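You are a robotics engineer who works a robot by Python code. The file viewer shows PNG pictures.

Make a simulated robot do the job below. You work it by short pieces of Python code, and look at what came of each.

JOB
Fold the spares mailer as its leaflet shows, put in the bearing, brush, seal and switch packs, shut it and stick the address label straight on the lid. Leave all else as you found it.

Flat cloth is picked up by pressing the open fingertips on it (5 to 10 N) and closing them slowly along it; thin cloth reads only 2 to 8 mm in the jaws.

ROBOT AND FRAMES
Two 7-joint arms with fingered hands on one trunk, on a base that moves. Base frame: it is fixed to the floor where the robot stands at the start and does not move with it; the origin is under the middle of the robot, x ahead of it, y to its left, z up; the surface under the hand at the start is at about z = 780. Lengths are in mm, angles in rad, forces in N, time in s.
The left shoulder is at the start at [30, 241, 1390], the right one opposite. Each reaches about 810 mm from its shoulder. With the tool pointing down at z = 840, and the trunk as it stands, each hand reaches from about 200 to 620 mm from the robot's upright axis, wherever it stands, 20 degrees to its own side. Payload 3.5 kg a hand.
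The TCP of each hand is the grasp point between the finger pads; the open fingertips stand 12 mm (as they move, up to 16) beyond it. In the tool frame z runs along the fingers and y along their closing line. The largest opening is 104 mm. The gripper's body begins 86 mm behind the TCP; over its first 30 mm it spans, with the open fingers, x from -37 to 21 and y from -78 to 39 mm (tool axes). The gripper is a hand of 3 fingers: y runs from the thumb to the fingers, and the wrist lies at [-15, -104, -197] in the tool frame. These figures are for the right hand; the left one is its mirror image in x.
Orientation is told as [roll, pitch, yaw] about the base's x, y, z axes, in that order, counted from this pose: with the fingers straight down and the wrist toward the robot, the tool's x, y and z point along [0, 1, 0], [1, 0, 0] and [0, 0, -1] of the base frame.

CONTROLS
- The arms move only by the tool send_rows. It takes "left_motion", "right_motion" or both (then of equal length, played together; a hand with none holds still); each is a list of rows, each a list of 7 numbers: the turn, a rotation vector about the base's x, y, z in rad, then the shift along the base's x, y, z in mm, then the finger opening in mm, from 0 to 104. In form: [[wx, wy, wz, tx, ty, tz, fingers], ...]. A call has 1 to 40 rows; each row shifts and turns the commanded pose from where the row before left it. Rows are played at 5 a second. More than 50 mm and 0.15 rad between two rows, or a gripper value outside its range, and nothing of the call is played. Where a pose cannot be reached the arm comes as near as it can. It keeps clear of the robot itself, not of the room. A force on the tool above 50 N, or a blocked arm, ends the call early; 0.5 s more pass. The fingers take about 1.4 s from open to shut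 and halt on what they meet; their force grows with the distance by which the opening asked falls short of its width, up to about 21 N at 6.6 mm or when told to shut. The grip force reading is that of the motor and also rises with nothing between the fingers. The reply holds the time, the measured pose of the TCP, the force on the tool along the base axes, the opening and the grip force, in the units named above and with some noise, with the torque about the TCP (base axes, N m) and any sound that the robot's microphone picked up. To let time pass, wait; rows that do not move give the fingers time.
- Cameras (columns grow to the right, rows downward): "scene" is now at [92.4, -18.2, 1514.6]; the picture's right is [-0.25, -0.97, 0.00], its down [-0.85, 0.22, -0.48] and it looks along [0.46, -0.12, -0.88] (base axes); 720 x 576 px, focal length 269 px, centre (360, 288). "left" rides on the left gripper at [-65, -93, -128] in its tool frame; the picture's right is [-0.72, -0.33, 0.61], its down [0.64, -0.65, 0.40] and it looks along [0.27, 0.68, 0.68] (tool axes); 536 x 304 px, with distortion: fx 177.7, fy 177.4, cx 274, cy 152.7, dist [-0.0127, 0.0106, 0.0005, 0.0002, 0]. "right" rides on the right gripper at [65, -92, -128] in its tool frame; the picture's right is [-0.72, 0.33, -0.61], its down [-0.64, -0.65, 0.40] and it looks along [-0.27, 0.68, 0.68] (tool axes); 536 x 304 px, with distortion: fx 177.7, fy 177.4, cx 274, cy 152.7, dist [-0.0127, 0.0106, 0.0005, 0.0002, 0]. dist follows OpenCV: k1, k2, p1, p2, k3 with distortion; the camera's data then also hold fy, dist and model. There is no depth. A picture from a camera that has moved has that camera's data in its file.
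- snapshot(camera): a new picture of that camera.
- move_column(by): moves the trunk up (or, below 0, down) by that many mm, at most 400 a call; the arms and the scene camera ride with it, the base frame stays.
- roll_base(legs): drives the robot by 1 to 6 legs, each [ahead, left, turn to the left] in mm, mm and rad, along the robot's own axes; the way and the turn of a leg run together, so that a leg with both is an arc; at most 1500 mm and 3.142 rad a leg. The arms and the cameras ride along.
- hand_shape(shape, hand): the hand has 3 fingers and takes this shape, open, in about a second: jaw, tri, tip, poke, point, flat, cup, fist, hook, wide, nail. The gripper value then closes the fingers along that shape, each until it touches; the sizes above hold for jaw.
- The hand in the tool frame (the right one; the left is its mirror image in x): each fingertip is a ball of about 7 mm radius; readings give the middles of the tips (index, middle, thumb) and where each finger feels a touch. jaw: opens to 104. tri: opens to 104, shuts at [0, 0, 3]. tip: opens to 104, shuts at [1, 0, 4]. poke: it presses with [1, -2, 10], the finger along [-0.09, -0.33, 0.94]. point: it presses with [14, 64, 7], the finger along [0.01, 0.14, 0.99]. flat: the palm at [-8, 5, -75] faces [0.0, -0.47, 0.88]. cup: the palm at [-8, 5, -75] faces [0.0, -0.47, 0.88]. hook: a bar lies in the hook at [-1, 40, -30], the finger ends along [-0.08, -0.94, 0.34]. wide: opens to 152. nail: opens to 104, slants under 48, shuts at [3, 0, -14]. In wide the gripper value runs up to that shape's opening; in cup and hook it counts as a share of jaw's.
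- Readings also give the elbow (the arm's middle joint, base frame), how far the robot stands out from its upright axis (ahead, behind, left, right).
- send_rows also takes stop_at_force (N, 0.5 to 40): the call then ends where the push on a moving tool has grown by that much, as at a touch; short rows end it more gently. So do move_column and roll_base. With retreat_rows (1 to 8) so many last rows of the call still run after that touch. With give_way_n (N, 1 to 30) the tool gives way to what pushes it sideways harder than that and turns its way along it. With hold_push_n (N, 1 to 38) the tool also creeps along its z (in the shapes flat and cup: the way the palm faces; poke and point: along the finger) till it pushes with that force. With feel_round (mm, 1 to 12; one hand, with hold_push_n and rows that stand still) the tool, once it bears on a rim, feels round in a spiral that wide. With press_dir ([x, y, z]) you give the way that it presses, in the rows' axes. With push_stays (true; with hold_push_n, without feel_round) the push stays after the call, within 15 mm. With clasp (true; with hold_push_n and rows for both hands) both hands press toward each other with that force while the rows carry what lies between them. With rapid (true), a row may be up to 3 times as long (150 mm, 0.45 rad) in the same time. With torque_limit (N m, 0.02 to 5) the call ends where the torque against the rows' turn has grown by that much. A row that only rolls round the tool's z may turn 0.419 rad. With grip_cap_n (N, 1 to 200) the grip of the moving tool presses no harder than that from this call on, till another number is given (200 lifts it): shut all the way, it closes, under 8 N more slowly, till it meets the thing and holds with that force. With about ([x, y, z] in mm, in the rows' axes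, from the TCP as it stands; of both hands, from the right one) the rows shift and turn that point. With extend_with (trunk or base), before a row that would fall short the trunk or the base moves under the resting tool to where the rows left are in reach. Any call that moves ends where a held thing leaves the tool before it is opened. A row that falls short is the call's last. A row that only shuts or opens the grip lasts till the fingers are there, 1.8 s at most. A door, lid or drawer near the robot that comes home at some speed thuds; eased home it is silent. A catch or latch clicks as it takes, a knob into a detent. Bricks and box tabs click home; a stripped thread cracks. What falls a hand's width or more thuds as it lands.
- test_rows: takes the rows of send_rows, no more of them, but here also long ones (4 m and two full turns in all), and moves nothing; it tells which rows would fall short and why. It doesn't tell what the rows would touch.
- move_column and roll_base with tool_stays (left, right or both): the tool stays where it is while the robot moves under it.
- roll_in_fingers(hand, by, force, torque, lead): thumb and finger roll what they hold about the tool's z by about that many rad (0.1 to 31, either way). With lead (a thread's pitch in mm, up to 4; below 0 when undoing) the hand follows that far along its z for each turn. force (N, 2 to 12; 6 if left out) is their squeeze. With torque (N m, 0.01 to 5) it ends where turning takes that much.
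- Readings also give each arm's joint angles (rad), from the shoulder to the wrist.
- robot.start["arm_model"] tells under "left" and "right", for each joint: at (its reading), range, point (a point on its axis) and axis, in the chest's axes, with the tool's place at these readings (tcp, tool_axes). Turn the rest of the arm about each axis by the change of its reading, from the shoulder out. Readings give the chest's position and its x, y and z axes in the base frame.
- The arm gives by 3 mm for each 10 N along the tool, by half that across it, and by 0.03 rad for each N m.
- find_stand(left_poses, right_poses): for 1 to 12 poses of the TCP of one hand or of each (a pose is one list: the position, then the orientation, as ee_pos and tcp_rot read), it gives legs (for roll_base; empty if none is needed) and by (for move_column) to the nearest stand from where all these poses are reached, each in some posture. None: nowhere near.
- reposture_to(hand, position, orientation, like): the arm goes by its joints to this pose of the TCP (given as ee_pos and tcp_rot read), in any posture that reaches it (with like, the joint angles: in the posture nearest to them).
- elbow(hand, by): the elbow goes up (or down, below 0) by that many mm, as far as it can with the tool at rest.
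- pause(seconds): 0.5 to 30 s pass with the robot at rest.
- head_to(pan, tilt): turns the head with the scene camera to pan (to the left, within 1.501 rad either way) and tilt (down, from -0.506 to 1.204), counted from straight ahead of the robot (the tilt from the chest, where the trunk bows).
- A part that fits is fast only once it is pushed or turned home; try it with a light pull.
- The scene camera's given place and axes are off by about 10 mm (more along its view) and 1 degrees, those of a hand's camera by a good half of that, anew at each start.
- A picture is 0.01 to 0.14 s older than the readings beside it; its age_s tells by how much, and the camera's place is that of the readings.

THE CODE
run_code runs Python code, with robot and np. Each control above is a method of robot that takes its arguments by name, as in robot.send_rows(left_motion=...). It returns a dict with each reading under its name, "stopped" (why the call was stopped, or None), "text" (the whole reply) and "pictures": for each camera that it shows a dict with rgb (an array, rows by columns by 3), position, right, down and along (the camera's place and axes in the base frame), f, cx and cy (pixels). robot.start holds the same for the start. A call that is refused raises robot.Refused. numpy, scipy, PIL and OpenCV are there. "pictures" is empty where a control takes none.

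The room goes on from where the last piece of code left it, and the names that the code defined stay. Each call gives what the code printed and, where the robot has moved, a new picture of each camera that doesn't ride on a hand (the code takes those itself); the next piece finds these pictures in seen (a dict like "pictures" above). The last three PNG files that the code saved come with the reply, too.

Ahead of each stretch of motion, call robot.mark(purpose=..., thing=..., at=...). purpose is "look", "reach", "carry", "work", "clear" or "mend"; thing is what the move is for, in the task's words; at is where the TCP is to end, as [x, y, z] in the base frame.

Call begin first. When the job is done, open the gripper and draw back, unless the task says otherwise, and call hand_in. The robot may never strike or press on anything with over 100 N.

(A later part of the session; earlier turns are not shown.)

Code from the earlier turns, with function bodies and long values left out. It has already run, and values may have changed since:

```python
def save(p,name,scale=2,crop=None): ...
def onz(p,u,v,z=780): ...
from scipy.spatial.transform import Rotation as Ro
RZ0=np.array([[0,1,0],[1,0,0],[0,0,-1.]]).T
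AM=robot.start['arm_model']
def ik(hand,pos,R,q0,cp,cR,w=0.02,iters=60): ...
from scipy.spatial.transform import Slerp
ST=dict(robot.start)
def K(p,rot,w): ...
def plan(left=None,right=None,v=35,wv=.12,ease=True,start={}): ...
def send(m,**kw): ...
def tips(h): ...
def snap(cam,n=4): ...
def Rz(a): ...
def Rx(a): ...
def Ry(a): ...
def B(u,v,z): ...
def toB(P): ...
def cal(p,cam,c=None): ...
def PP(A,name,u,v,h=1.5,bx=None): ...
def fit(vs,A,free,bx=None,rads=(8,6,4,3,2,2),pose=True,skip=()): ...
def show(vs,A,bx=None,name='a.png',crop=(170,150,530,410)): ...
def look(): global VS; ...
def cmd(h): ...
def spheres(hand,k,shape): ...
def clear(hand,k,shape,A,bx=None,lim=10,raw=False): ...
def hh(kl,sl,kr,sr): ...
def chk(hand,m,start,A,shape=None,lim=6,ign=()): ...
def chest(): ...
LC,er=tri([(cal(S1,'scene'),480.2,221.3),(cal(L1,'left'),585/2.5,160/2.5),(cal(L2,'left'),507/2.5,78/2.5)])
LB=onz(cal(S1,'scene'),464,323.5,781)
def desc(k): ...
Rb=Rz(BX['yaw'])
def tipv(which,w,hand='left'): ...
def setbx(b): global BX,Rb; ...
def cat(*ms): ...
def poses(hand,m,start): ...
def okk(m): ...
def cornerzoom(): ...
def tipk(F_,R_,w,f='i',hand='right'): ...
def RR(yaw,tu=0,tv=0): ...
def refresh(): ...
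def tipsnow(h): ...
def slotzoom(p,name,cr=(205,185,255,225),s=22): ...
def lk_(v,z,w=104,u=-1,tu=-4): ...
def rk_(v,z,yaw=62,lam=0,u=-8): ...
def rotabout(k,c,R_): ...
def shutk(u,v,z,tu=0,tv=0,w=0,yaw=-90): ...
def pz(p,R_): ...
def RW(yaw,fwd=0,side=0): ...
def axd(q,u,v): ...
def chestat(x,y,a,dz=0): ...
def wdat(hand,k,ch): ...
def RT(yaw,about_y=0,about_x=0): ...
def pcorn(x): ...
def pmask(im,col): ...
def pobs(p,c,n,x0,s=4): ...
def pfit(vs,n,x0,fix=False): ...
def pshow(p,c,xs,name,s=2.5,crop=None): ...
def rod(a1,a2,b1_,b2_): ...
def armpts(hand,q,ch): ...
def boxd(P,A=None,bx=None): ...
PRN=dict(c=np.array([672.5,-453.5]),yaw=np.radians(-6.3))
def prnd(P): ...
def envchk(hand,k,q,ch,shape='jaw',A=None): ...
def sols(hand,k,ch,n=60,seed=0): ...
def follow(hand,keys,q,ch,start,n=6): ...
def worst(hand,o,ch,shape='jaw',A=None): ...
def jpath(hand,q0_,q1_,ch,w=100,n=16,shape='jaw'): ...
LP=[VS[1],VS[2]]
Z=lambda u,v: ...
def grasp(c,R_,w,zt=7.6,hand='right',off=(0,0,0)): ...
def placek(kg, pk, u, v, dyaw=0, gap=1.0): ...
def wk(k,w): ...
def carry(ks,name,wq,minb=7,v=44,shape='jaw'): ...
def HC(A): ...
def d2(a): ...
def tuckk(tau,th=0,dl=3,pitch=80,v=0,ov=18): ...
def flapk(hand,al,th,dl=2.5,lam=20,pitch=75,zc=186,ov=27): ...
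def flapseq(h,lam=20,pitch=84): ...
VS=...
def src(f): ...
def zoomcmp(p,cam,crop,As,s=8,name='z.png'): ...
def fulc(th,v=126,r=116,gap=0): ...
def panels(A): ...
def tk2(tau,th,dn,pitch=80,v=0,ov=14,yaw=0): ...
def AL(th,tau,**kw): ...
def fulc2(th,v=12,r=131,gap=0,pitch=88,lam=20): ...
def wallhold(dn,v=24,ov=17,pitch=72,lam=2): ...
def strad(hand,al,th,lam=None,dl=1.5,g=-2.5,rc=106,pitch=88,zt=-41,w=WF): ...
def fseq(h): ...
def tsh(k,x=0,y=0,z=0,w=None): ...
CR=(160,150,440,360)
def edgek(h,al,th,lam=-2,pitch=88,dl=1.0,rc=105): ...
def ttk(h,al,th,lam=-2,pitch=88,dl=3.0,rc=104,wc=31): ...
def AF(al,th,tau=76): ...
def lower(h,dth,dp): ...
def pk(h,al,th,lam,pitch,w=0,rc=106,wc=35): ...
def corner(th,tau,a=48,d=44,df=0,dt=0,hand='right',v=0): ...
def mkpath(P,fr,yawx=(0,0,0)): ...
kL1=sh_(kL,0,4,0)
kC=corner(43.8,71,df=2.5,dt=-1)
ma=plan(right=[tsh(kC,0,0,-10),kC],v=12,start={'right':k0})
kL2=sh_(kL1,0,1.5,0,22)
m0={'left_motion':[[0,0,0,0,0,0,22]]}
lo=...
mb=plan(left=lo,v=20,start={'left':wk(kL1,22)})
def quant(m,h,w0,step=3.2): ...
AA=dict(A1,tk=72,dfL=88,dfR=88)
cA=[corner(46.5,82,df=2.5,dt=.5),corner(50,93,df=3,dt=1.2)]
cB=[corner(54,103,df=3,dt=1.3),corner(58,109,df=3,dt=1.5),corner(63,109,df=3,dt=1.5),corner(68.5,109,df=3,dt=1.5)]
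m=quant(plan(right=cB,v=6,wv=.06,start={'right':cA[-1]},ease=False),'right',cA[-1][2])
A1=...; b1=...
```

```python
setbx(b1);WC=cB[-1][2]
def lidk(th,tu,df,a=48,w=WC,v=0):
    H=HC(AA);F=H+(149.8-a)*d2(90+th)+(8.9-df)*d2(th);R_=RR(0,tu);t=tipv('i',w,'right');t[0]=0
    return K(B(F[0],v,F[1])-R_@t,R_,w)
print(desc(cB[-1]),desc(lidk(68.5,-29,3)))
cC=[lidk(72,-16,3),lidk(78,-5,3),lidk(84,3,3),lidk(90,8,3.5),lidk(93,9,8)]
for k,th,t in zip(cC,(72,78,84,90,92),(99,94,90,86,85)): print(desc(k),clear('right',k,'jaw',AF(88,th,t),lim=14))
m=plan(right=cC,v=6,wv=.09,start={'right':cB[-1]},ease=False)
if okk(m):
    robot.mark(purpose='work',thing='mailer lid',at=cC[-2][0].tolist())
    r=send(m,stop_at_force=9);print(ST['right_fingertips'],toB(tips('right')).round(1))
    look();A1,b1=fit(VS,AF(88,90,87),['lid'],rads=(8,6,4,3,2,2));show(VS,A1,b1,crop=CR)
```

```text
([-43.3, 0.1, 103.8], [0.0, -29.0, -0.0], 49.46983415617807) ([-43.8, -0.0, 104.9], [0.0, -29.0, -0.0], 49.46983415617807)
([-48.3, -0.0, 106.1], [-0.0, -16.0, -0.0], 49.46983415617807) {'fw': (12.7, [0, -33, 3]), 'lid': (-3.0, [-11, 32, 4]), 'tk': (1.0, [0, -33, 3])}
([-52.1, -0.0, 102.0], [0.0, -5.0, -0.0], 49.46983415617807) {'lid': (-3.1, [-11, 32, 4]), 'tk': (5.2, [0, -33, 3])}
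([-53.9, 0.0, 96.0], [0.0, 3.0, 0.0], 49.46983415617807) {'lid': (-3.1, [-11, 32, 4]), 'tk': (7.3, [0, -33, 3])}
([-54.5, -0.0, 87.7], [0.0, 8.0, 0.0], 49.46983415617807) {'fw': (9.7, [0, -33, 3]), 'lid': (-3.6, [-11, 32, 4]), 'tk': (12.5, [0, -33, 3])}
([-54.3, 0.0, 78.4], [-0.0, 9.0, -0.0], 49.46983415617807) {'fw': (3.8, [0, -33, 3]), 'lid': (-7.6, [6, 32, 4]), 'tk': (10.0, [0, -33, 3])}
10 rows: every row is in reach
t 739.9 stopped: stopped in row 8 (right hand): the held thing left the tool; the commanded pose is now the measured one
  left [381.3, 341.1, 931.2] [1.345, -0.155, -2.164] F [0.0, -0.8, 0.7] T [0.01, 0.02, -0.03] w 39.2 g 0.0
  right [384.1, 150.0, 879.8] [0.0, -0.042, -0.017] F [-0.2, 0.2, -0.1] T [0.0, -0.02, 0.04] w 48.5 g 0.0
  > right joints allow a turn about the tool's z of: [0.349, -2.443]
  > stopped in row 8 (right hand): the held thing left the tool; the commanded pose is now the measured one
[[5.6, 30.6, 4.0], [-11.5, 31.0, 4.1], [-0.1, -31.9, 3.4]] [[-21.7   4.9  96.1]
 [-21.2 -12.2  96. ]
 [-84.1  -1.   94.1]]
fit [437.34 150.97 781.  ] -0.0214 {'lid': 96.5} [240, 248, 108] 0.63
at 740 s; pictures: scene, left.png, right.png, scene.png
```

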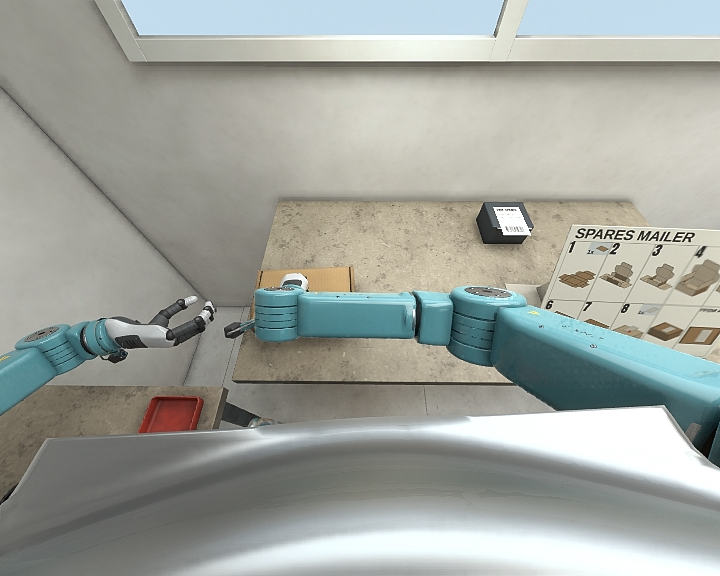

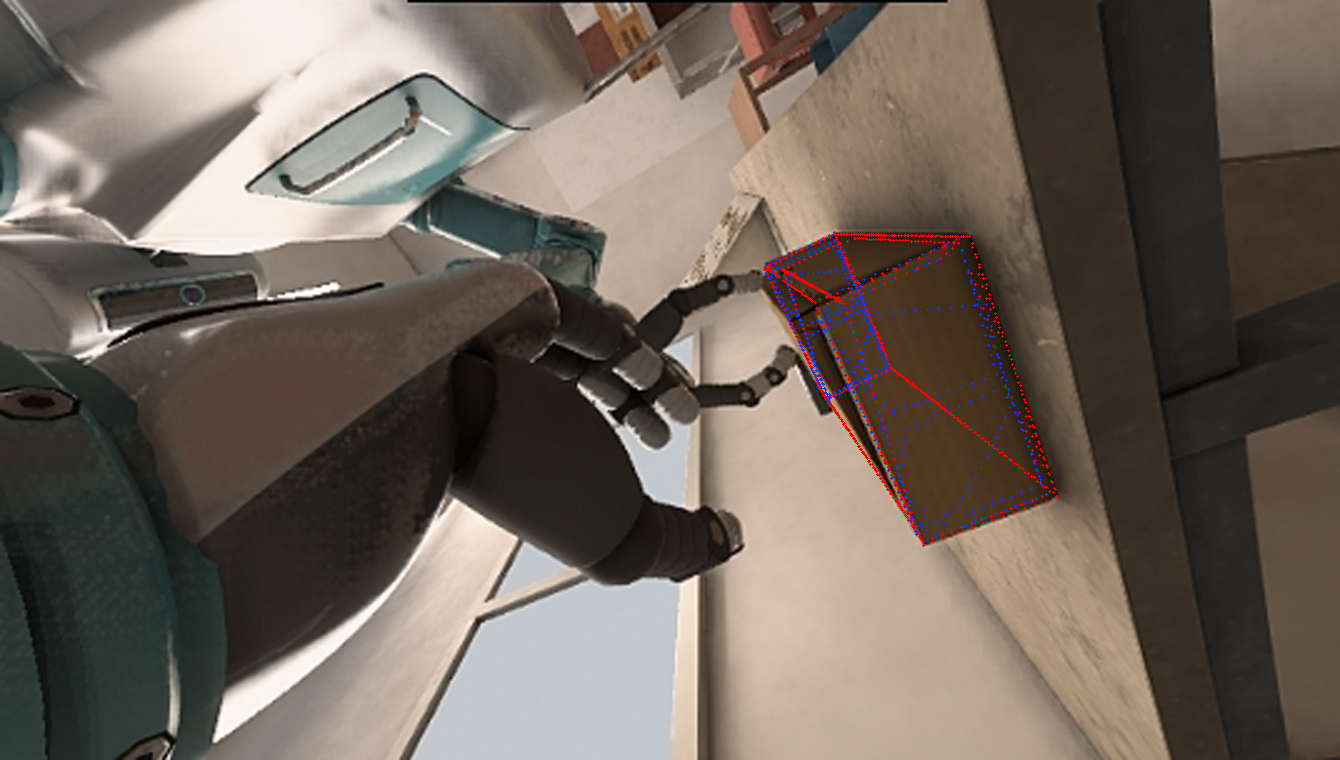

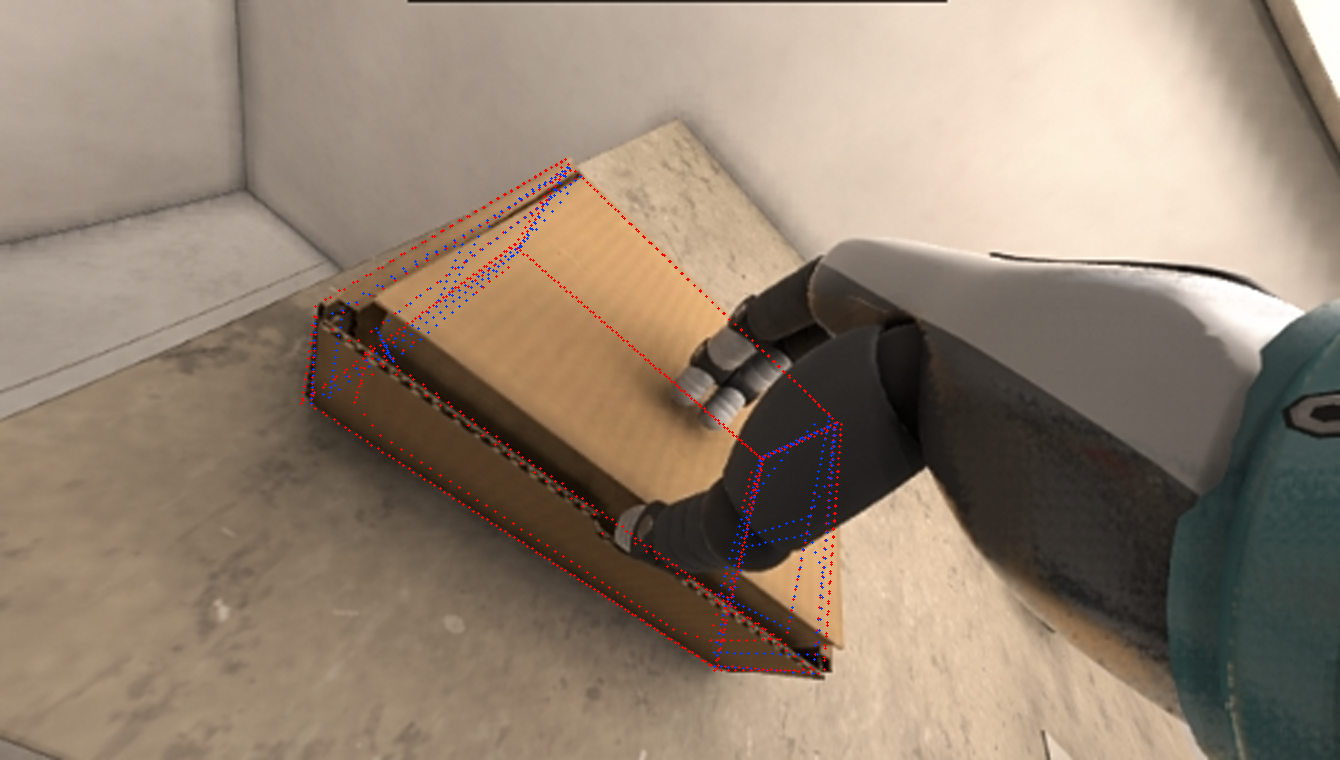

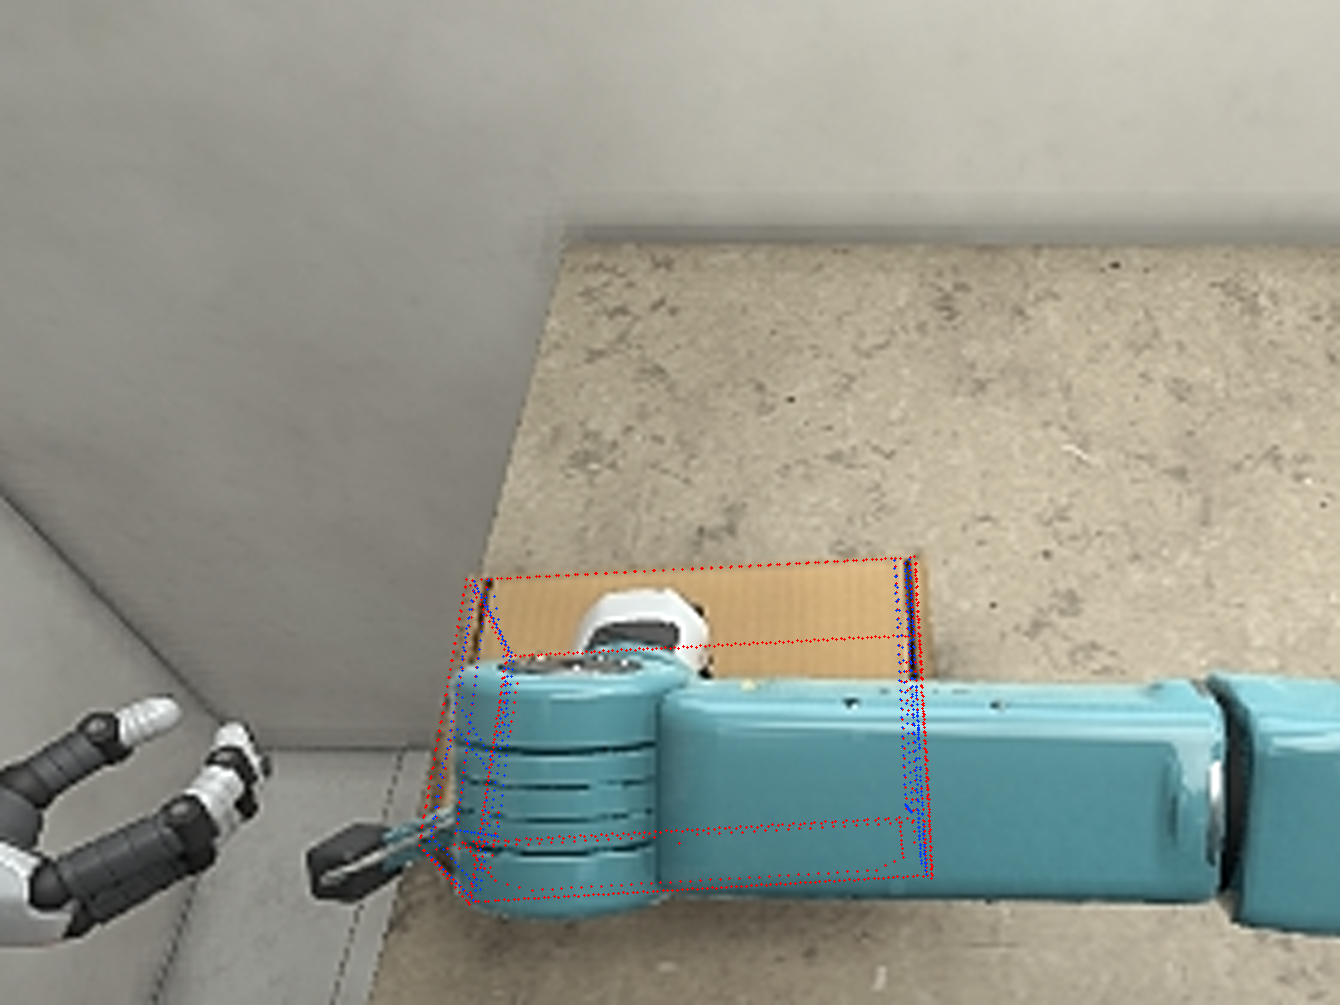

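```python
A1,b1=fit(VS,AF(88,83,92),['lid'],rads=(5,4,3,2,2))
k0=cmd('right');print(desc(k0))
cD=[lidk(85,2,2),lidk(90,6,2),lidk(93,8,6)]
m=plan(right=cD,v=3.5,wv=.06,start={'right':k0},ease=False)
if okk(m):
    robot.mark(purpose='work',thing='mailer lid',at=cD[-2][0].tolist())
    r=send(m,stop_at_force=9);print(ST['right_fingertips'],toB(tips('right')).round(1))
    look();A1,b1=fit(VS,AF(88,90,87),['lid'],rads=(5,4,3,2,2));show(VS,A1,b1,crop=CR)
```

```text
fit [437.14 150.91 781.  ] -0.0231 {'lid': 86.4} [285, 253, 108] 0.6
([-52.9, 0.0, 99.7], [0.0, -2.0, 0.0], 49.46983415617807)
6 rows: every row is in reach
t 741.8 stopped: stopped in row 6 (right hand): the force on the tool changed by as much as was asked; the commanded pose now lies on the row's line, as far along as the tool got
  left [381.2, 341.1, 931.2] [1.345, -0.155, -2.164] F [-0.4, 0.8, -0.3] T [-0.07, 0.01, 0.01] w 39.2 g 0.2
  right [383.8, 150.9, 868.7] [0.008, 0.116, -0.019] F [0.5, 0.4, 2.6] T [0.05, -0.09, 0.02] w 49.0 g 0.0
  > right_touch: [[10.2, 34.4, 12.0], -, -]
  > right joints allow a turn about the tool's z of: [0.349, -2.094]
  > stopped in row 6 (right hand): the force on the tool changed by as much as was asked; the commanded pose now lies on the row's line, as far along as the tool got
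[[5.2, 31.5, 3.9], [-11.3, 32.1, 3.8], [0.2, -32.8, 3.0]] [[-21.9   5.4  80.2]
 [-21.3 -11.1  80.1]
 [-85.7   0.3  88.5]]
fit [437.22 150.22 781.  ] -0.0215 {'lid': 92.0} [317, 224, 98] 0.81
at 742 s; pictures: scene, left.png, right.png, scene.png
```

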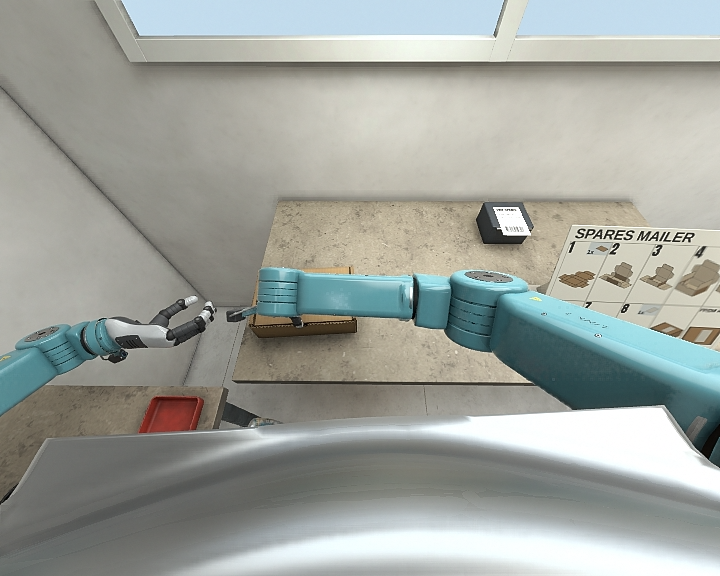

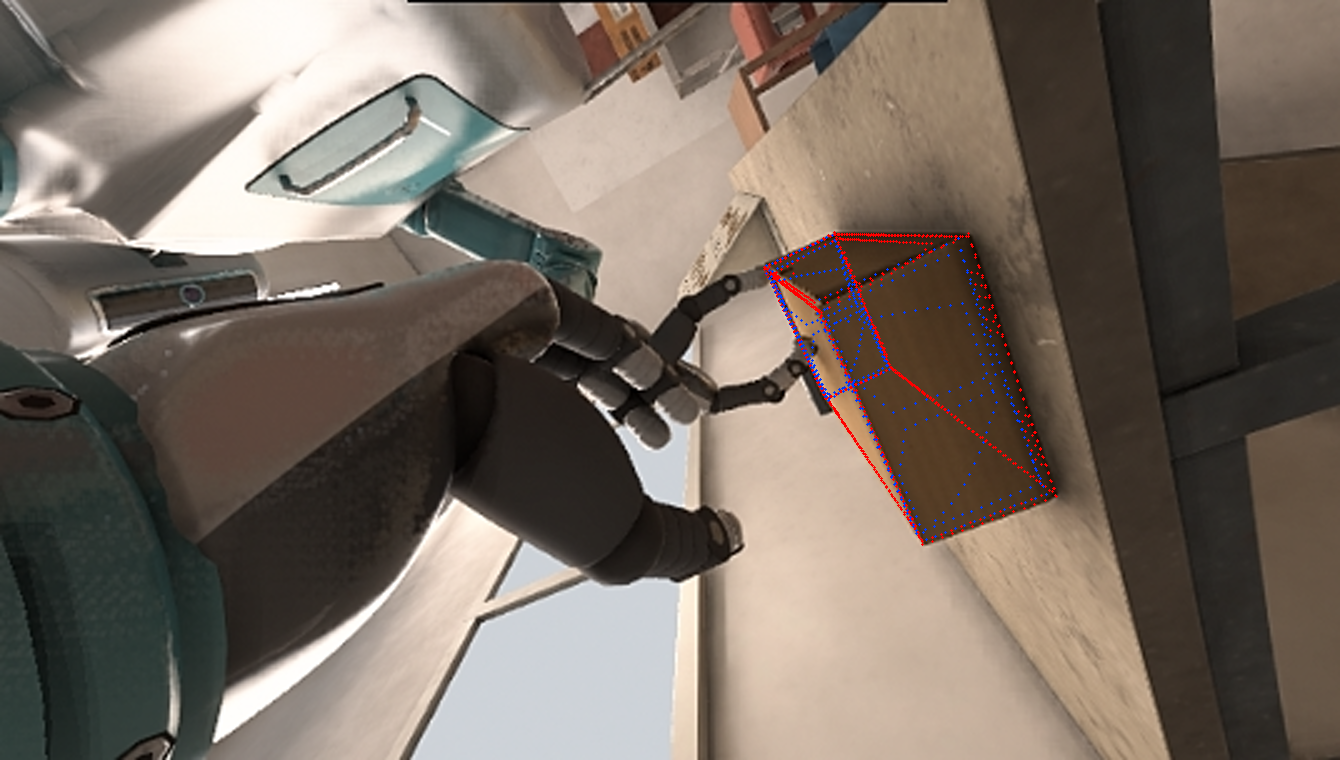

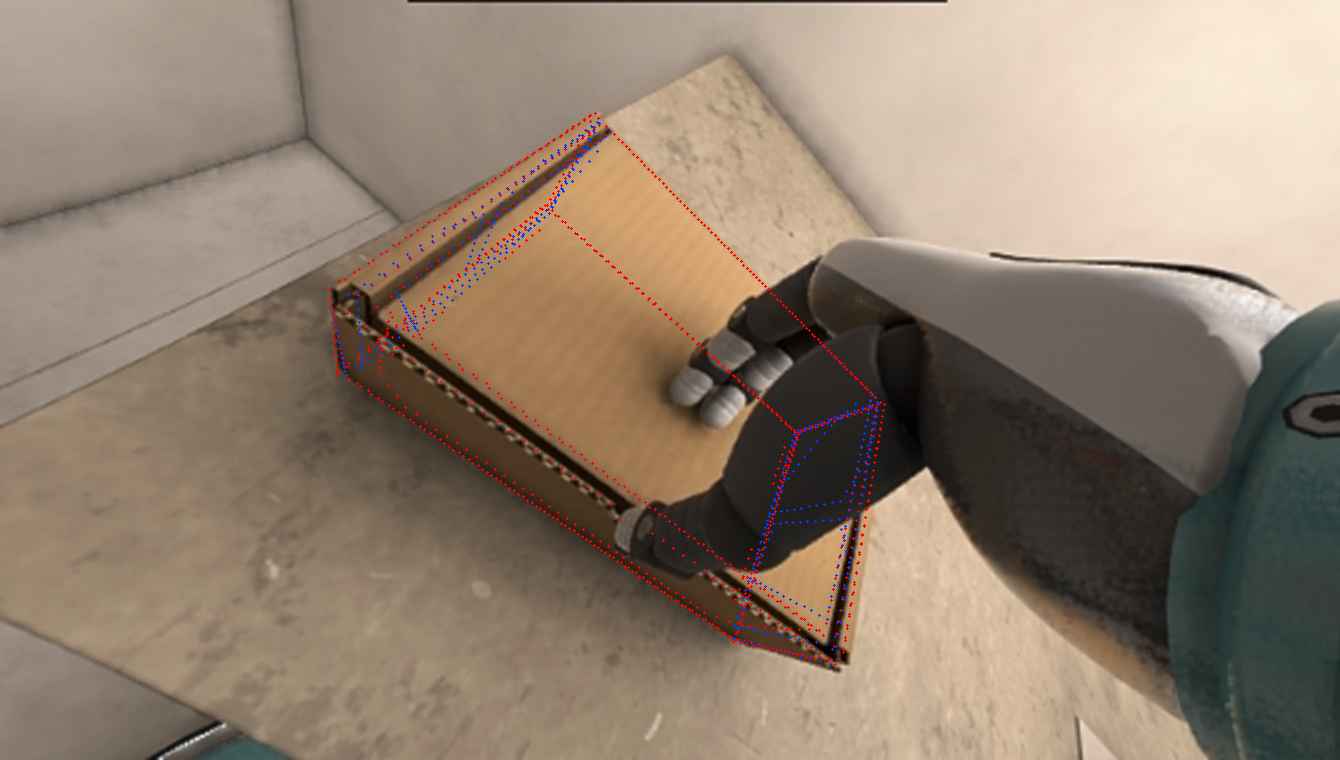

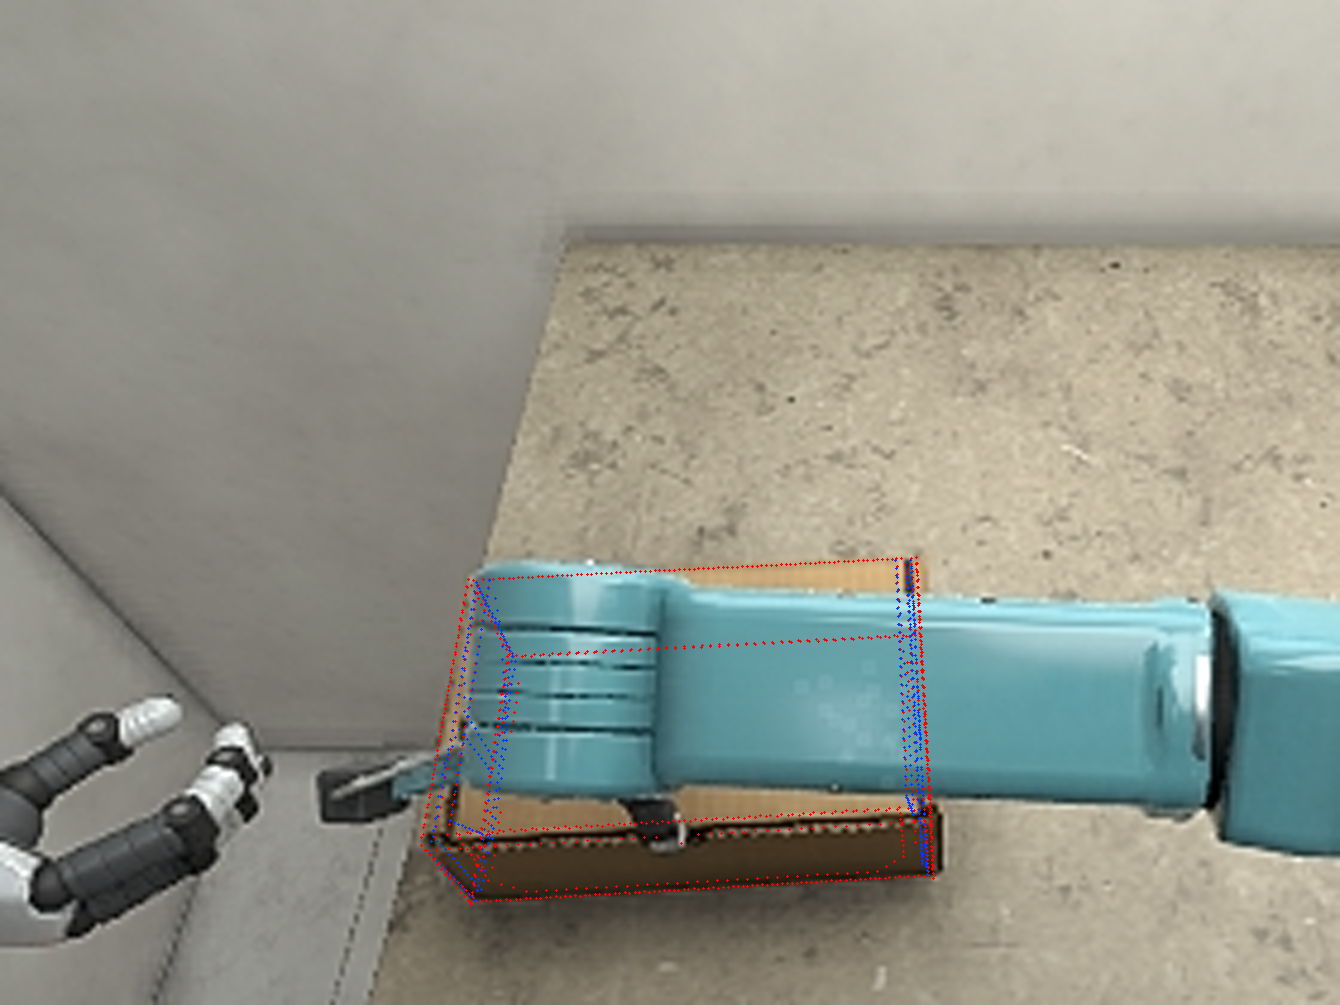

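```python
setbx(b1);AA=AF(88,91,87)
ps=snap('scene',8);q=cal(ps,'scene')
save(ps,'z1.png',12,(462,190,552,255));save(ps,'z2.png',3,(400,200,720,480))
print('edge',[onz(q,u,v).round() for u,v in((235,381),(400,383),(500,384),(640,385))])
print('bin',[onz(q,u,v,z).round() for u,v in((630,388),(640,405),(665,408),(715,465)) for z in(0,400)])
print(type(LP),LP.keys() if isinstance(LP,dict) else len(LP));print(PRN,LB,LC)
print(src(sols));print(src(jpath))
for w in(0,20):
    P,r_,Pt=spheres('right',K([0,0,0],np.eye(3),w),'jaw');print(w,[(p.round().astype(int).tolist(),round(float(x))) for p,x in zip(Pt,r_) if p[1]>5 and p[2]>-70 and p[0]>0][::2])
```

```text
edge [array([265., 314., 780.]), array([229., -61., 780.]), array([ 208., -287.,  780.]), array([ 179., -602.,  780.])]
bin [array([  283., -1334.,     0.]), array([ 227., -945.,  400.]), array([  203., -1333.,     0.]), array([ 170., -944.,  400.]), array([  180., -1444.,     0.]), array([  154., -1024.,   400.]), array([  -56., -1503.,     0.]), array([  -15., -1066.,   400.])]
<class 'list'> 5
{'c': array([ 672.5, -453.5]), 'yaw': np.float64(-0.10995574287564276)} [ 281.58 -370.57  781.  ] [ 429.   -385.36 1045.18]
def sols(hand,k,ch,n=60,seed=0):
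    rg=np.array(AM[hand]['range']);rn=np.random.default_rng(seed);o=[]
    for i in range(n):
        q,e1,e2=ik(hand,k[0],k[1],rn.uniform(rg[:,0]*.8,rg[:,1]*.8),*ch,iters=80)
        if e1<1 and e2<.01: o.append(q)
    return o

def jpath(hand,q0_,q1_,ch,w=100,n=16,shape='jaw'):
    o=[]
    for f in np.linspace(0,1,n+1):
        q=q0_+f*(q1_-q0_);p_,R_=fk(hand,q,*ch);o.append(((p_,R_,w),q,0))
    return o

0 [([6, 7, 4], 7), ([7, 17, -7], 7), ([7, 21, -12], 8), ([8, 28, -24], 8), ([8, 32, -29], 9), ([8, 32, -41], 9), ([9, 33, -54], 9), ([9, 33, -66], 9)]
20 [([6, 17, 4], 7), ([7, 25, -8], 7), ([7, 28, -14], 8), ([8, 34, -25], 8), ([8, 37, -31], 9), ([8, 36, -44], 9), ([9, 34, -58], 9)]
at 742 s; pictures: z1.png, z2.png
```

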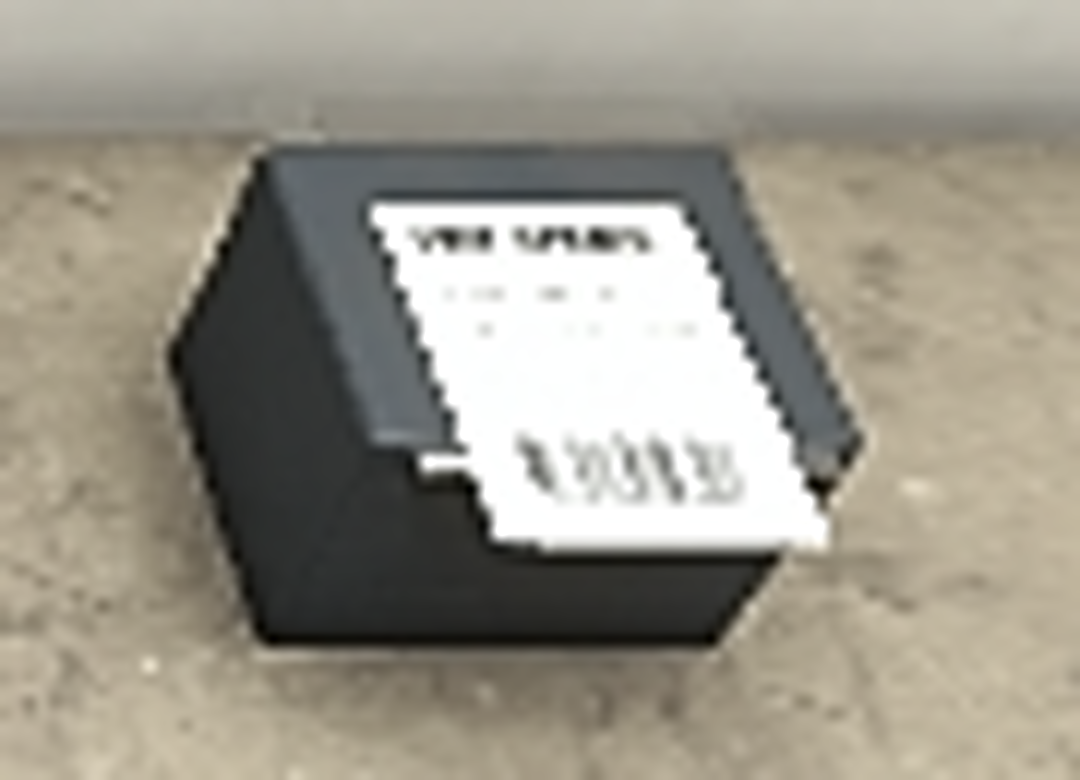

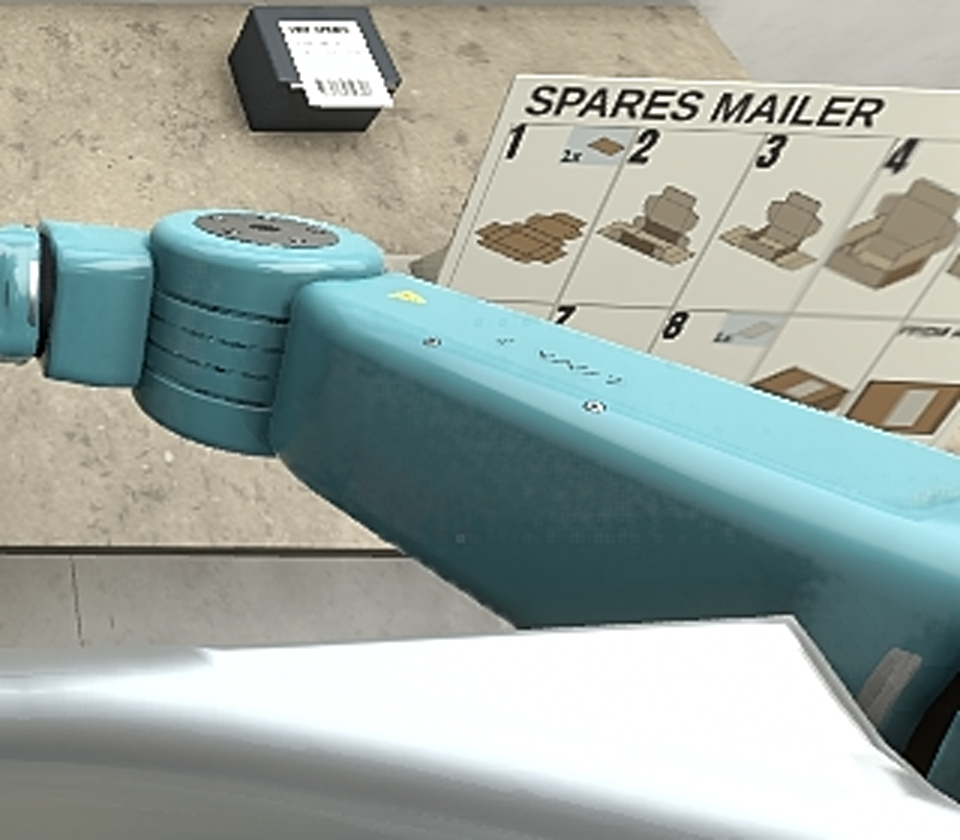

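```python
def PU(psi,beta=0,roll=0):
    z=np.array([1.,0,0]);y=np.array([0,0,-1.]);R_=np.c_[np.cross(y,z),y,z]
    return Rz(np.radians(psi))@Ry(np.radians(beta))@Rx(np.radians(roll))@R_
LBL=dict(FL=np.array([590,-406,857.]),FR=np.array([584,-481,857.]),BR=np.array([697,-491,857.]),BL=np.array([704,-416,857.]))
for n_,(u,v) in dict(FL=(494,545),FR=(830,548),BR=(680,205),BL=(368,203)).items(): print(n_,onz(q,462+u/12,190+v/12,857).round())
def pickk(psi,beta=0,w=20,c=(598,-428,857)):
    R_=PU(psi,beta);return K(np.array(c)-R_@np.array([0,-.5,3.5]),R_,w)
def relk(k,st):
    b=ST['robot x, y, heading'];Rr=Rz(b[2]-np.radians(st[2]));return K(Rr@(k[0]-[st[0],st[1],0])+[b[0],b[1],-st[3] if len(st)>3 else 0],Rr@k[1],k[2])
qL=np.array(ST['left_joint angles']);kl0=cmd('left');print(qL,kl0[0])
for st in[(35,-80,-36,0),(35,-110,-36,0),(35,-100,-45,0),(35,-60,-30,-100)]:
  ch=chestat(*st)
  for psi in(-35,-45,-60,-75):
    k=pickk(psi);S_=sols('left',k,ch,16)
    E=[envchk('left',k,q_,ch) for q_ in S_];mg=[np.minimum(q_-np.array(AM['left']['range'])[:,0],np.array(AM['left']['range'])[:,1]-q_).min() for q_ in S_]
    print(st,psi,wdat('left',k,ch),len(S_),(S_[int(np.argmax(mg))].round(2).tolist(),E[int(np.argmax(mg))]) if S_ else '')
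```

```text
FL [ 584. -402.  857.]
FR [ 577. -480.  857.]
BR [ 694. -492.  857.]
BL [ 701. -414.  857.]
[-0.01  1.08 -0.43  1.41 -0.34  1.18 -0.29] [379.66 341.38 930.69]
(35, -80, -36, 0) -35 563 3 ([0.83, -0.06, -1.14, 0.73, -0.28, -0.75, -1.79], {'el': [361, -76, 1071], 'leaf': 20, 'box': 184, 'prn': 2})
(35, -80, -36, 0) -45 550 3 ([0.92, 0.09, -1.42, 0.87, -0.06, -0.65, -1.76], {'el': [401, -49, 1084], 'leaf': 54, 'box': 184, 'prn': 2})
(35, -80, -36, 0) -60 545 4 ([0.96, 0.22, -1.49, 0.93, 0.12, -0.39, -2.01], {'el': [427, -22, 1093], 'leaf': 103, 'box': 181, 'prn': 2})
(35, -80, -36, 0) -75 555 9 ([1.15, 0.24, -1.9, 0.82, 0.05, -0.02, -1.71], {'el': [450, -30, 1130], 'leaf': 148, 'box': 201, 'prn': 2})
(35, -110, -36, 0) -35 541 2 ([0.57, -0.09, -0.64, 0.96, -0.5, -0.73, -2.17], {'el': [322, -74, 1030], 'leaf': 20, 'box': 149, 'prn': 2})
(35, -110, -36, 0) -45 530 4 ([0.73, 0.17, -1.09, 1.06, -0.16, -0.69, -2.03], {'el': [386, -38, 1049], 'leaf': 54, 'box': 148, 'prn': 2})
(35, -110, -36, 0) -60 526 4 ([0.92, 0.33, -1.46, 1.09, 0.08, -0.43, -2.0], {'el': [437, -17, 1089], 'leaf': 103, 'box': 176, 'prn': 2})
(35, -110, -36, 0) -75 538 8 ([0.86, 0.36, -1.25, 0.99, -2.08, 0.26, -0.14], {'el': [434, -4, 1081], 'leaf': 148, 'box': 164, 'prn': 2})
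(35, -100, -45, 0) -35 518 4 ([0.61, 0.2, -0.9, 1.15, -0.34, -0.91, -1.89], {'el': [385, -58, 1033], 'leaf': 20, 'box': 141, 'prn': 2})
(35, -100, -45, 0) -45 506 3 ([0.62, 0.32, -0.97, 1.24, -0.2, -0.78, -1.99], {'el': [408, -31, 1039], 'leaf': 54, 'box': 136, 'prn': 2})
(35, -100, -45, 0) -60 502 4 ([0.76, 0.51, -1.23, 1.27, 0.02, -0.52, -2.04], {'el': [455, -7, 1073], 'leaf': 103, 'box': 161, 'prn': 2})
(35, -100, -45, 0) -75 514 8 ([0.99, 0.6, -1.6, 1.19, 0.15, -0.18, -2.01], {'el': [490, -10, 1118], 'leaf': 148, 'box': 188, 'prn': 2})
(35, -60, -30, -100) -35 551 6 ([1.04, -0.12, -1.3, 0.87, 0.03, -0.93, -1.91], {'el': [379, -55, 1019], 'leaf': 20, 'box': 128, 'prn': 2})
(35, -60, -30, -100) -45 537 3 ([1.05, 0.0, -1.33, 1.0, 0.15, -0.82, -2.05], {'el': [402, -26, 1017], 'leaf': 54, 'box': 113, 'prn': 2})
(35, -60, -30, -100) -60 530 2 ([1.03, 0.12, -1.28, 1.06, 0.42, -0.61, -2.47], {'el': [420, 5, 1014], 'leaf': 103, 'box': 103, 'prn': 2})
(35, -60, -30, -100) -75 541 4 ([1.24, 0.19, -1.63, 0.97, -1.97, 0.31, 0.16], {'el': [450, 11, 1060], 'leaf': 148, 'box': 144, 'prn': 2})
at 742 s; pictures: scene
```

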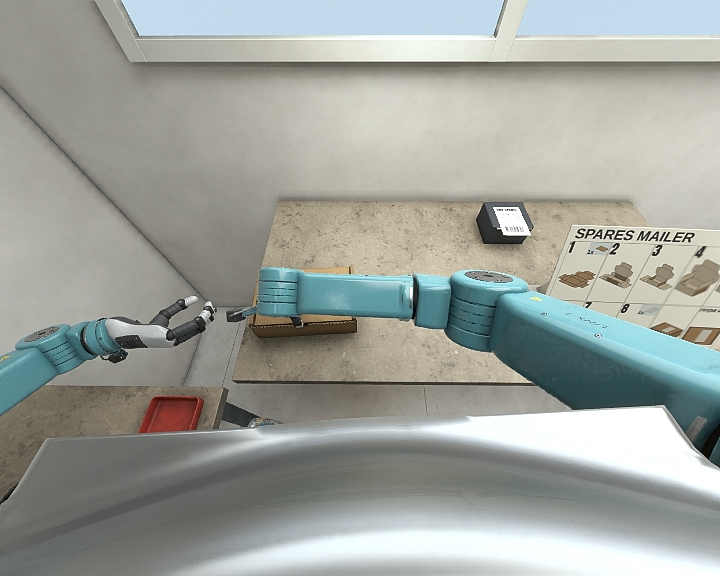

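```python
STP=(35,-90,-40,0);PSI=-56;LYAW=-5.8
def rideto(k,st0,st1):
    Rr=Rz(np.radians(st1[2]-st0[2]));return K(Rr@(k[0]-[st0[0],st0[1],0])+[st1[0],st1[1],0],Rr@k[1],k[2])
b_=ST['robot x, y, heading'];ST0=(b_[0],b_[1],np.degrees(b_[2]),0)
kP=pickk(PSI,0,22,(594,-426,857));kPre=tsh(kP,0,0,-45);kHi=K(tsh(kP,0,0,-85)[0]+[0,0,62],PU(PSI,4),22)
kHi0=rideto(kHi,STP,ST0);print(kHi0[0])
sl=Slerp([0,1],Ro.from_matrix([kl0[1],kHi0[1]]))
lp=[K([405,315,950],sl(.3).as_matrix(),34),K([455,250,950],sl(.7).as_matrix(),26),kHi0]
kr0=cmd('right');kPark=K([320,-215,985],Rz(np.radians(8))@Ry(np.radians(-12))@RZ0,0)
rp=[K(kr0[0]+[-3,-5,45],kr0[1],kr0[2]),K([365,0,975],Rz(np.radians(8))@Ry(np.radians(-5))@RZ0,25),kPark]
m=plan(left=lp,right=rp,v=36,wv=.13,start={'left':kl0,'right':kr0});okk(m)
print([hh(a,'jaw',b,'jaw') for a,b in zip(poses('left',m,kl0),poses('right',m,kr0))])
chk('left',m,kl0,AA,'jaw',lim=25)
o=follow('left',lp,qL,chest(),kl0,4);print([q_.round(2).tolist() for _,q_,_ in o[3::4]],max(e for *_,e in o))
chP=chestat(*STP);o2=follow('left',[kPre,kP],o[-1][1],chP,kHi,4);print(worst('left',o2,chP))
oR=follow('right',rp,np.array(ST['right_joint angles']),chest(),kr0,4);print(oR[-1][1].round(2),envchk('right',rideto(kPark,ST0,STP),oR[-1][1],chP),rideto(kPark,ST0,STP)[0].round())
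m2=plan(left=[relk(kPre,STP),relk(kP,STP)],v=45,start={'left':kHi0},ease=False);okk(cat(m,m2))
```

```text
[538.72 150.34 918.5 ]
15 rows: left hand would fall short: row 14, 15 (row 14: joint 5 at its end (1 is at the shoulder); short by 19.0 mm and 0.07 rad; the last pose is in reach with the trunk moved by -100.0 mm; with extend_with the robot looks for a place from which the rows are in reach)
[102.3, 119.7, 140.7, 163.5, 187.0, 214.1, 238.8, 259.3, 279.2, 299.4, 319.6, 331.8, 332.5, 334.9, 336.7]
  row 13 left {'bw': (23.9, [13, 40, -21]), 'lid': (14.1, [13, 47, -32])}
  row 14 left {'bw': (13.1, [13, 47, -32]), 'lid': (8.6, [13, 47, -32])}
[[-0.01, 1.26, -0.45, 1.8, -0.61, 0.68, -0.32], [0.46, 1.13, -0.91, 2.08, -2.33, 0.53, 0.9], [0.67, 0.8, -1.06, 1.78, -2.72, 0.93, 0.87]] 102.12240685695502
({'leaf': 90, 'box': 77, 'prn': 4}, [268, -96, 1027], [0.47, -0.36, 0.4, 1.0, -2.72, 0.5, -1.06], np.float64(119.7))
[ 1.89  1.23 -2.53  2.37  0.03 -0.8   1.72] {'el': [-175, -592, 1287], 'leaf': 192, 'box': 535, 'prn': 435} [ 146. -502.  985.]
18 rows: left hand would fall short: row 14, 15, 16, 17 (row 14: joint 5 at its end (1 is at the shoulder); short by 19.0 mm and 0.07 rad; the last pose is in reach with the trunk moved by -50.0 mm; with extend_with the robot looks for a place from which the rows are in reach)
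at 742 s; pictures: scene
```

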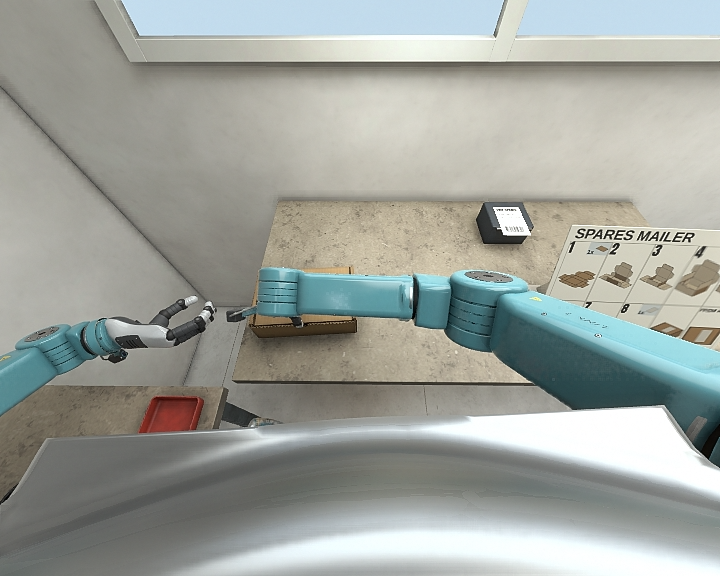

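```python
LL,LW=116,77
# label frame: origin at label centre, x along its length (to the far end), z up
def lblframe(c,yaw,tilt=0): T=np.eye(4);T[:3,:3]=Rz(yaw)@Ry(np.radians(tilt));T[:3,3]=c;return T
def k2T(k): T=np.eye(4);T[:3,:3]=k[1];T[:3,3]=k[0];return T
def T2k(T,w): return K(T[:3,3],T[:3,:3],w)
T0=lblframe([641,-447.5,857],np.radians(LYAW));HL=np.linalg.inv(T0)@k2T(kP);print('hand in label',HL[:3,3].round(1))
def layT(tilt,dz=0,u0=3,v0=0):
    far=B(u0+LL/2,v0,75.3+dz);R_=Rb@Ry(np.radians(tilt));T=np.eye(4);T[:3,:3]=R_;T[:3,3]=far-R_@[LL/2,0,0];return T
for t in(15,20,23,26): k=T2k(layT(t)@HL,0);print(t,desc(k),clear('left',k,'jaw',AA,lim=30),clear('left',tsh(k,0,-7,0,14),'jaw',AA,lim=30))
kLay=T2k(layT(23)@HL,0)
def pressk(u,v,z,yaw,tu,tv=0): R_=RR(yaw,tu,tv);return K(B(u,v,z+7.4)-R_@np.array([-2,2,4]),R_,0)
for st in[ST0,(20,20,-5,0),(25,-10,-10,0),(30,-30,-18,0)]:
    ch=chestat(*st);q0_,e1,e2=ik('left',kLay[0],kLay[1],np.array([0.2,.8,-.8,1.8,0,-.3,-1.9]),*ch,iters=200);print(st,'left',q0_.round(2),round(e1,1),wdat('left',kLay,ch),envchk('left',kLay,q0_,ch))
    for yaw,tu,tv in((30,0,-20),(45,0,-30),(60,-15,-20),(90,-30,0),(30,-10,-35)):
        k=pressk(48,-8,80,yaw,tu,tv);q1,e1,e2=ik('right',k[0],k[1],np.array(ST['right_joint angles']),*ch,iters=200)
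        print('    ',(yaw,tu,tv),q1.round(2),round(e1,1),wdat('right',k,ch),hh(kLay,'jaw',k,'jaw'))
```

```text
hand in label [-51.2  19.3  -0.5]
15 ([-44.6, 19.3, 103.1], [50.0, 75.0, -180.0], 0.0) {'fw': (-8.0, [13, 38, -25]), 'lid': (-7.0, [-8, 32, -29]), 'tk': (-5.1, [-8, 32, -41]), 'feL': (22.8, [-8, 30, -76]), 'soL': (25.5, [-8, 30, -76]), 'spL': (21.9, [-8, 30, -76]), 'siL': (21.9, [-8, 30, -76]), 'dfL': (24.9, [-8, 30, -76])} {'fw': (-7.4, [13, 45, -31]), 'lid': (-3.4, [-8, 36, -30]), 'tk': (-1.3, [-8, 35, -36]), 'feL': (25.0, [-8, 30, -76]), 'soL': (26.9, [-8, 30, -76]), 'spL': (23.3, [-8, 30, -76]), 'siL': (23.3, [-8, 30, -76]), 'dfL': (26.3, [-8, 30, -76])}
20 ([-41.8, 19.3, 112.2], [50.0, 70.0, -180.0], 0.0) {'fw': (-2.0, [13, 42, -30]), 'lid': (4.0, [-8, 32, -29]), 'tk': (5.7, [-8, 32, -35]), 'feL': (28.6, [-8, 30, -76]), 'soL': (29.9, [-8, 30, -76]), 'spL': (26.6, [-8, 30, -76]), 'siL': (26.6, [-8, 30, -76])} {'fw': (1.8, [13, 45, -31]), 'lid': (7.5, [-8, 36, -30]), 'tk': (8.4, [13, 45, -31]), 'spL': (29.6, [-8, 30, -76]), 'siL': (29.6, [-8, 30, -76])}
23 ([-39.7, 19.3, 117.5], [50.0, 67.0, 180.0], 0.0) {'fw': (5.2, [13, 42, -30]), 'lid': (10.5, [-8, 32, -29]), 'tk': (11.2, [13, 42, -30])} {'fw': (9.1, [13, 45, -31]), 'lid': (14.0, [-8, 36, -30]), 'tk': (14.4, [13, 45, -31])}
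26 ([-37.3, 19.3, 122.7], [50.0, 64.0, -180.0], 0.0) {'fw': (12.5, [13, 42, -30]), 'lid': (17.0, [-8, 32, -29]), 'tk': (17.5, [13, 42, -30])} {'fw': (16.5, [13, 45, -31]), 'lid': (20.4, [-8, 36, -30]), 'tk': (20.9, [13, 45, -31])}
(-23.5, 38.6, np.float64(-1.4896902673401404), 0) left [ 1.37  1.   -2.09  1.97  1.12 -0.25 -2.73] 0.0 369 {'el': [212, 512, 1217], 'leaf': 532, 'box': 5, 'prn': 592}
     (30, 0, -20) [ 1.04  0.13 -1.53  1.26  0.5  -0.58  1.06] 0.0 503 53.8
     (45, 0, -30) [ 1.14  0.18 -1.78  1.15  0.6  -0.06  1.03] 0.0 518 64.8
     (60, -15, -20) [ 1.14  0.18 -1.77  1.23  0.21 -0.14  0.94] 0.0 507 58.5
     (90, -30, 0) [ 1.39  0.   -2.05  1.25  0.69 -0.36  0.22] 0.0 504 17.6
     (30, -10, -35) [ 0.85  0.21 -1.43  1.27 -0.13 -0.25  1.48] 0.0 502 57.0
(20, 20, -5, 0) left [ 1.08  1.24 -1.85  2.14  0.91 -0.31 -2.69] 0.1 330 {'el': [214, 521, 1207], 'leaf': 532, 'box': 5, 'prn': 592}
     (30, 0, -20) [ 0.99  0.06 -1.56  1.34  0.39 -0.67  1.15] 0.1 491 53.8
     (45, 0, -30) [ 1.05  0.13 -1.7   1.26  0.43 -0.19  1.08] 0.0 504 64.8
     (60, -15, -20) [ 1.1   0.12 -1.78  1.32  0.12 -0.25  0.99] 0.0 494 58.5
     (90, -30, 0) [ 1.35 -0.08 -2.03  1.32  0.57 -0.47  0.31] 0.0 494 17.6
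     (30, -10, -35) [ 0.82  0.16 -1.48  1.35 -0.21 -0.34  1.53] 0.0 490 57.0
(25, -10, -10, 0) left [ 0.94  1.43 -1.79  2.17  1.01 -0.21 -2.85] 0.0 322 {'el': [214, 500, 1232], 'leaf': 532, 'box': 5, 'prn': 592}
     (30, 0, -20) [ 1.   -0.14 -1.59  1.15  0.44 -0.62  1.08] 0.0 518 53.8
     (45, 0, -30) [ 1.09 -0.08 -1.79  1.08  0.55 -0.13  1.03] 0.2 528 64.8
     (60, -15, -20) [ 1.11 -0.09 -1.84  1.14  0.2  -0.2   0.95] 0.0 519 58.5
     (90, -30, 0) [ 1.35 -0.29 -2.09  1.12  0.73 -0.39  0.21] 0.0 522 17.6
     (30, -10, -35) [ 0.83 -0.03 -1.52  1.18 -0.17 -0.3   1.48] 0.0 514 57.0
(30, -30, -18, 0) left [ 0.64  1.63 -1.67  2.21 -0.52 -0.04 -1.37] 0.1 314 {'el': [248, 471, 1271], 'leaf': 532, 'box': 5, 'prn': 592}
     (30, 0, -20) [ 0.84 -0.32 -1.41  0.93  0.5  -0.63  0.69] 34.7 548 53.8
     (45, 0, -30) [ 1.03 -0.33 -1.79  0.8   1.7  -0.13 -0.18] 0.2 557 64.8
     (60, -15, -20) [ 1.14 -0.35 -1.99  0.89  0.37 -0.06  0.9 ] 0.0 549 58.5
     (90, -30, 0) [ 0.77 -0.26 -1.29  1.06  0.56 -0.78 -0.73] 79.5 553 17.6
     (30, -10, -35) [ 0.83 -0.25 -1.59  0.95 -0.08 -0.19  1.38] 0.0 542 57.0
at 742 s; pictures: none, as the robot has not moved
```

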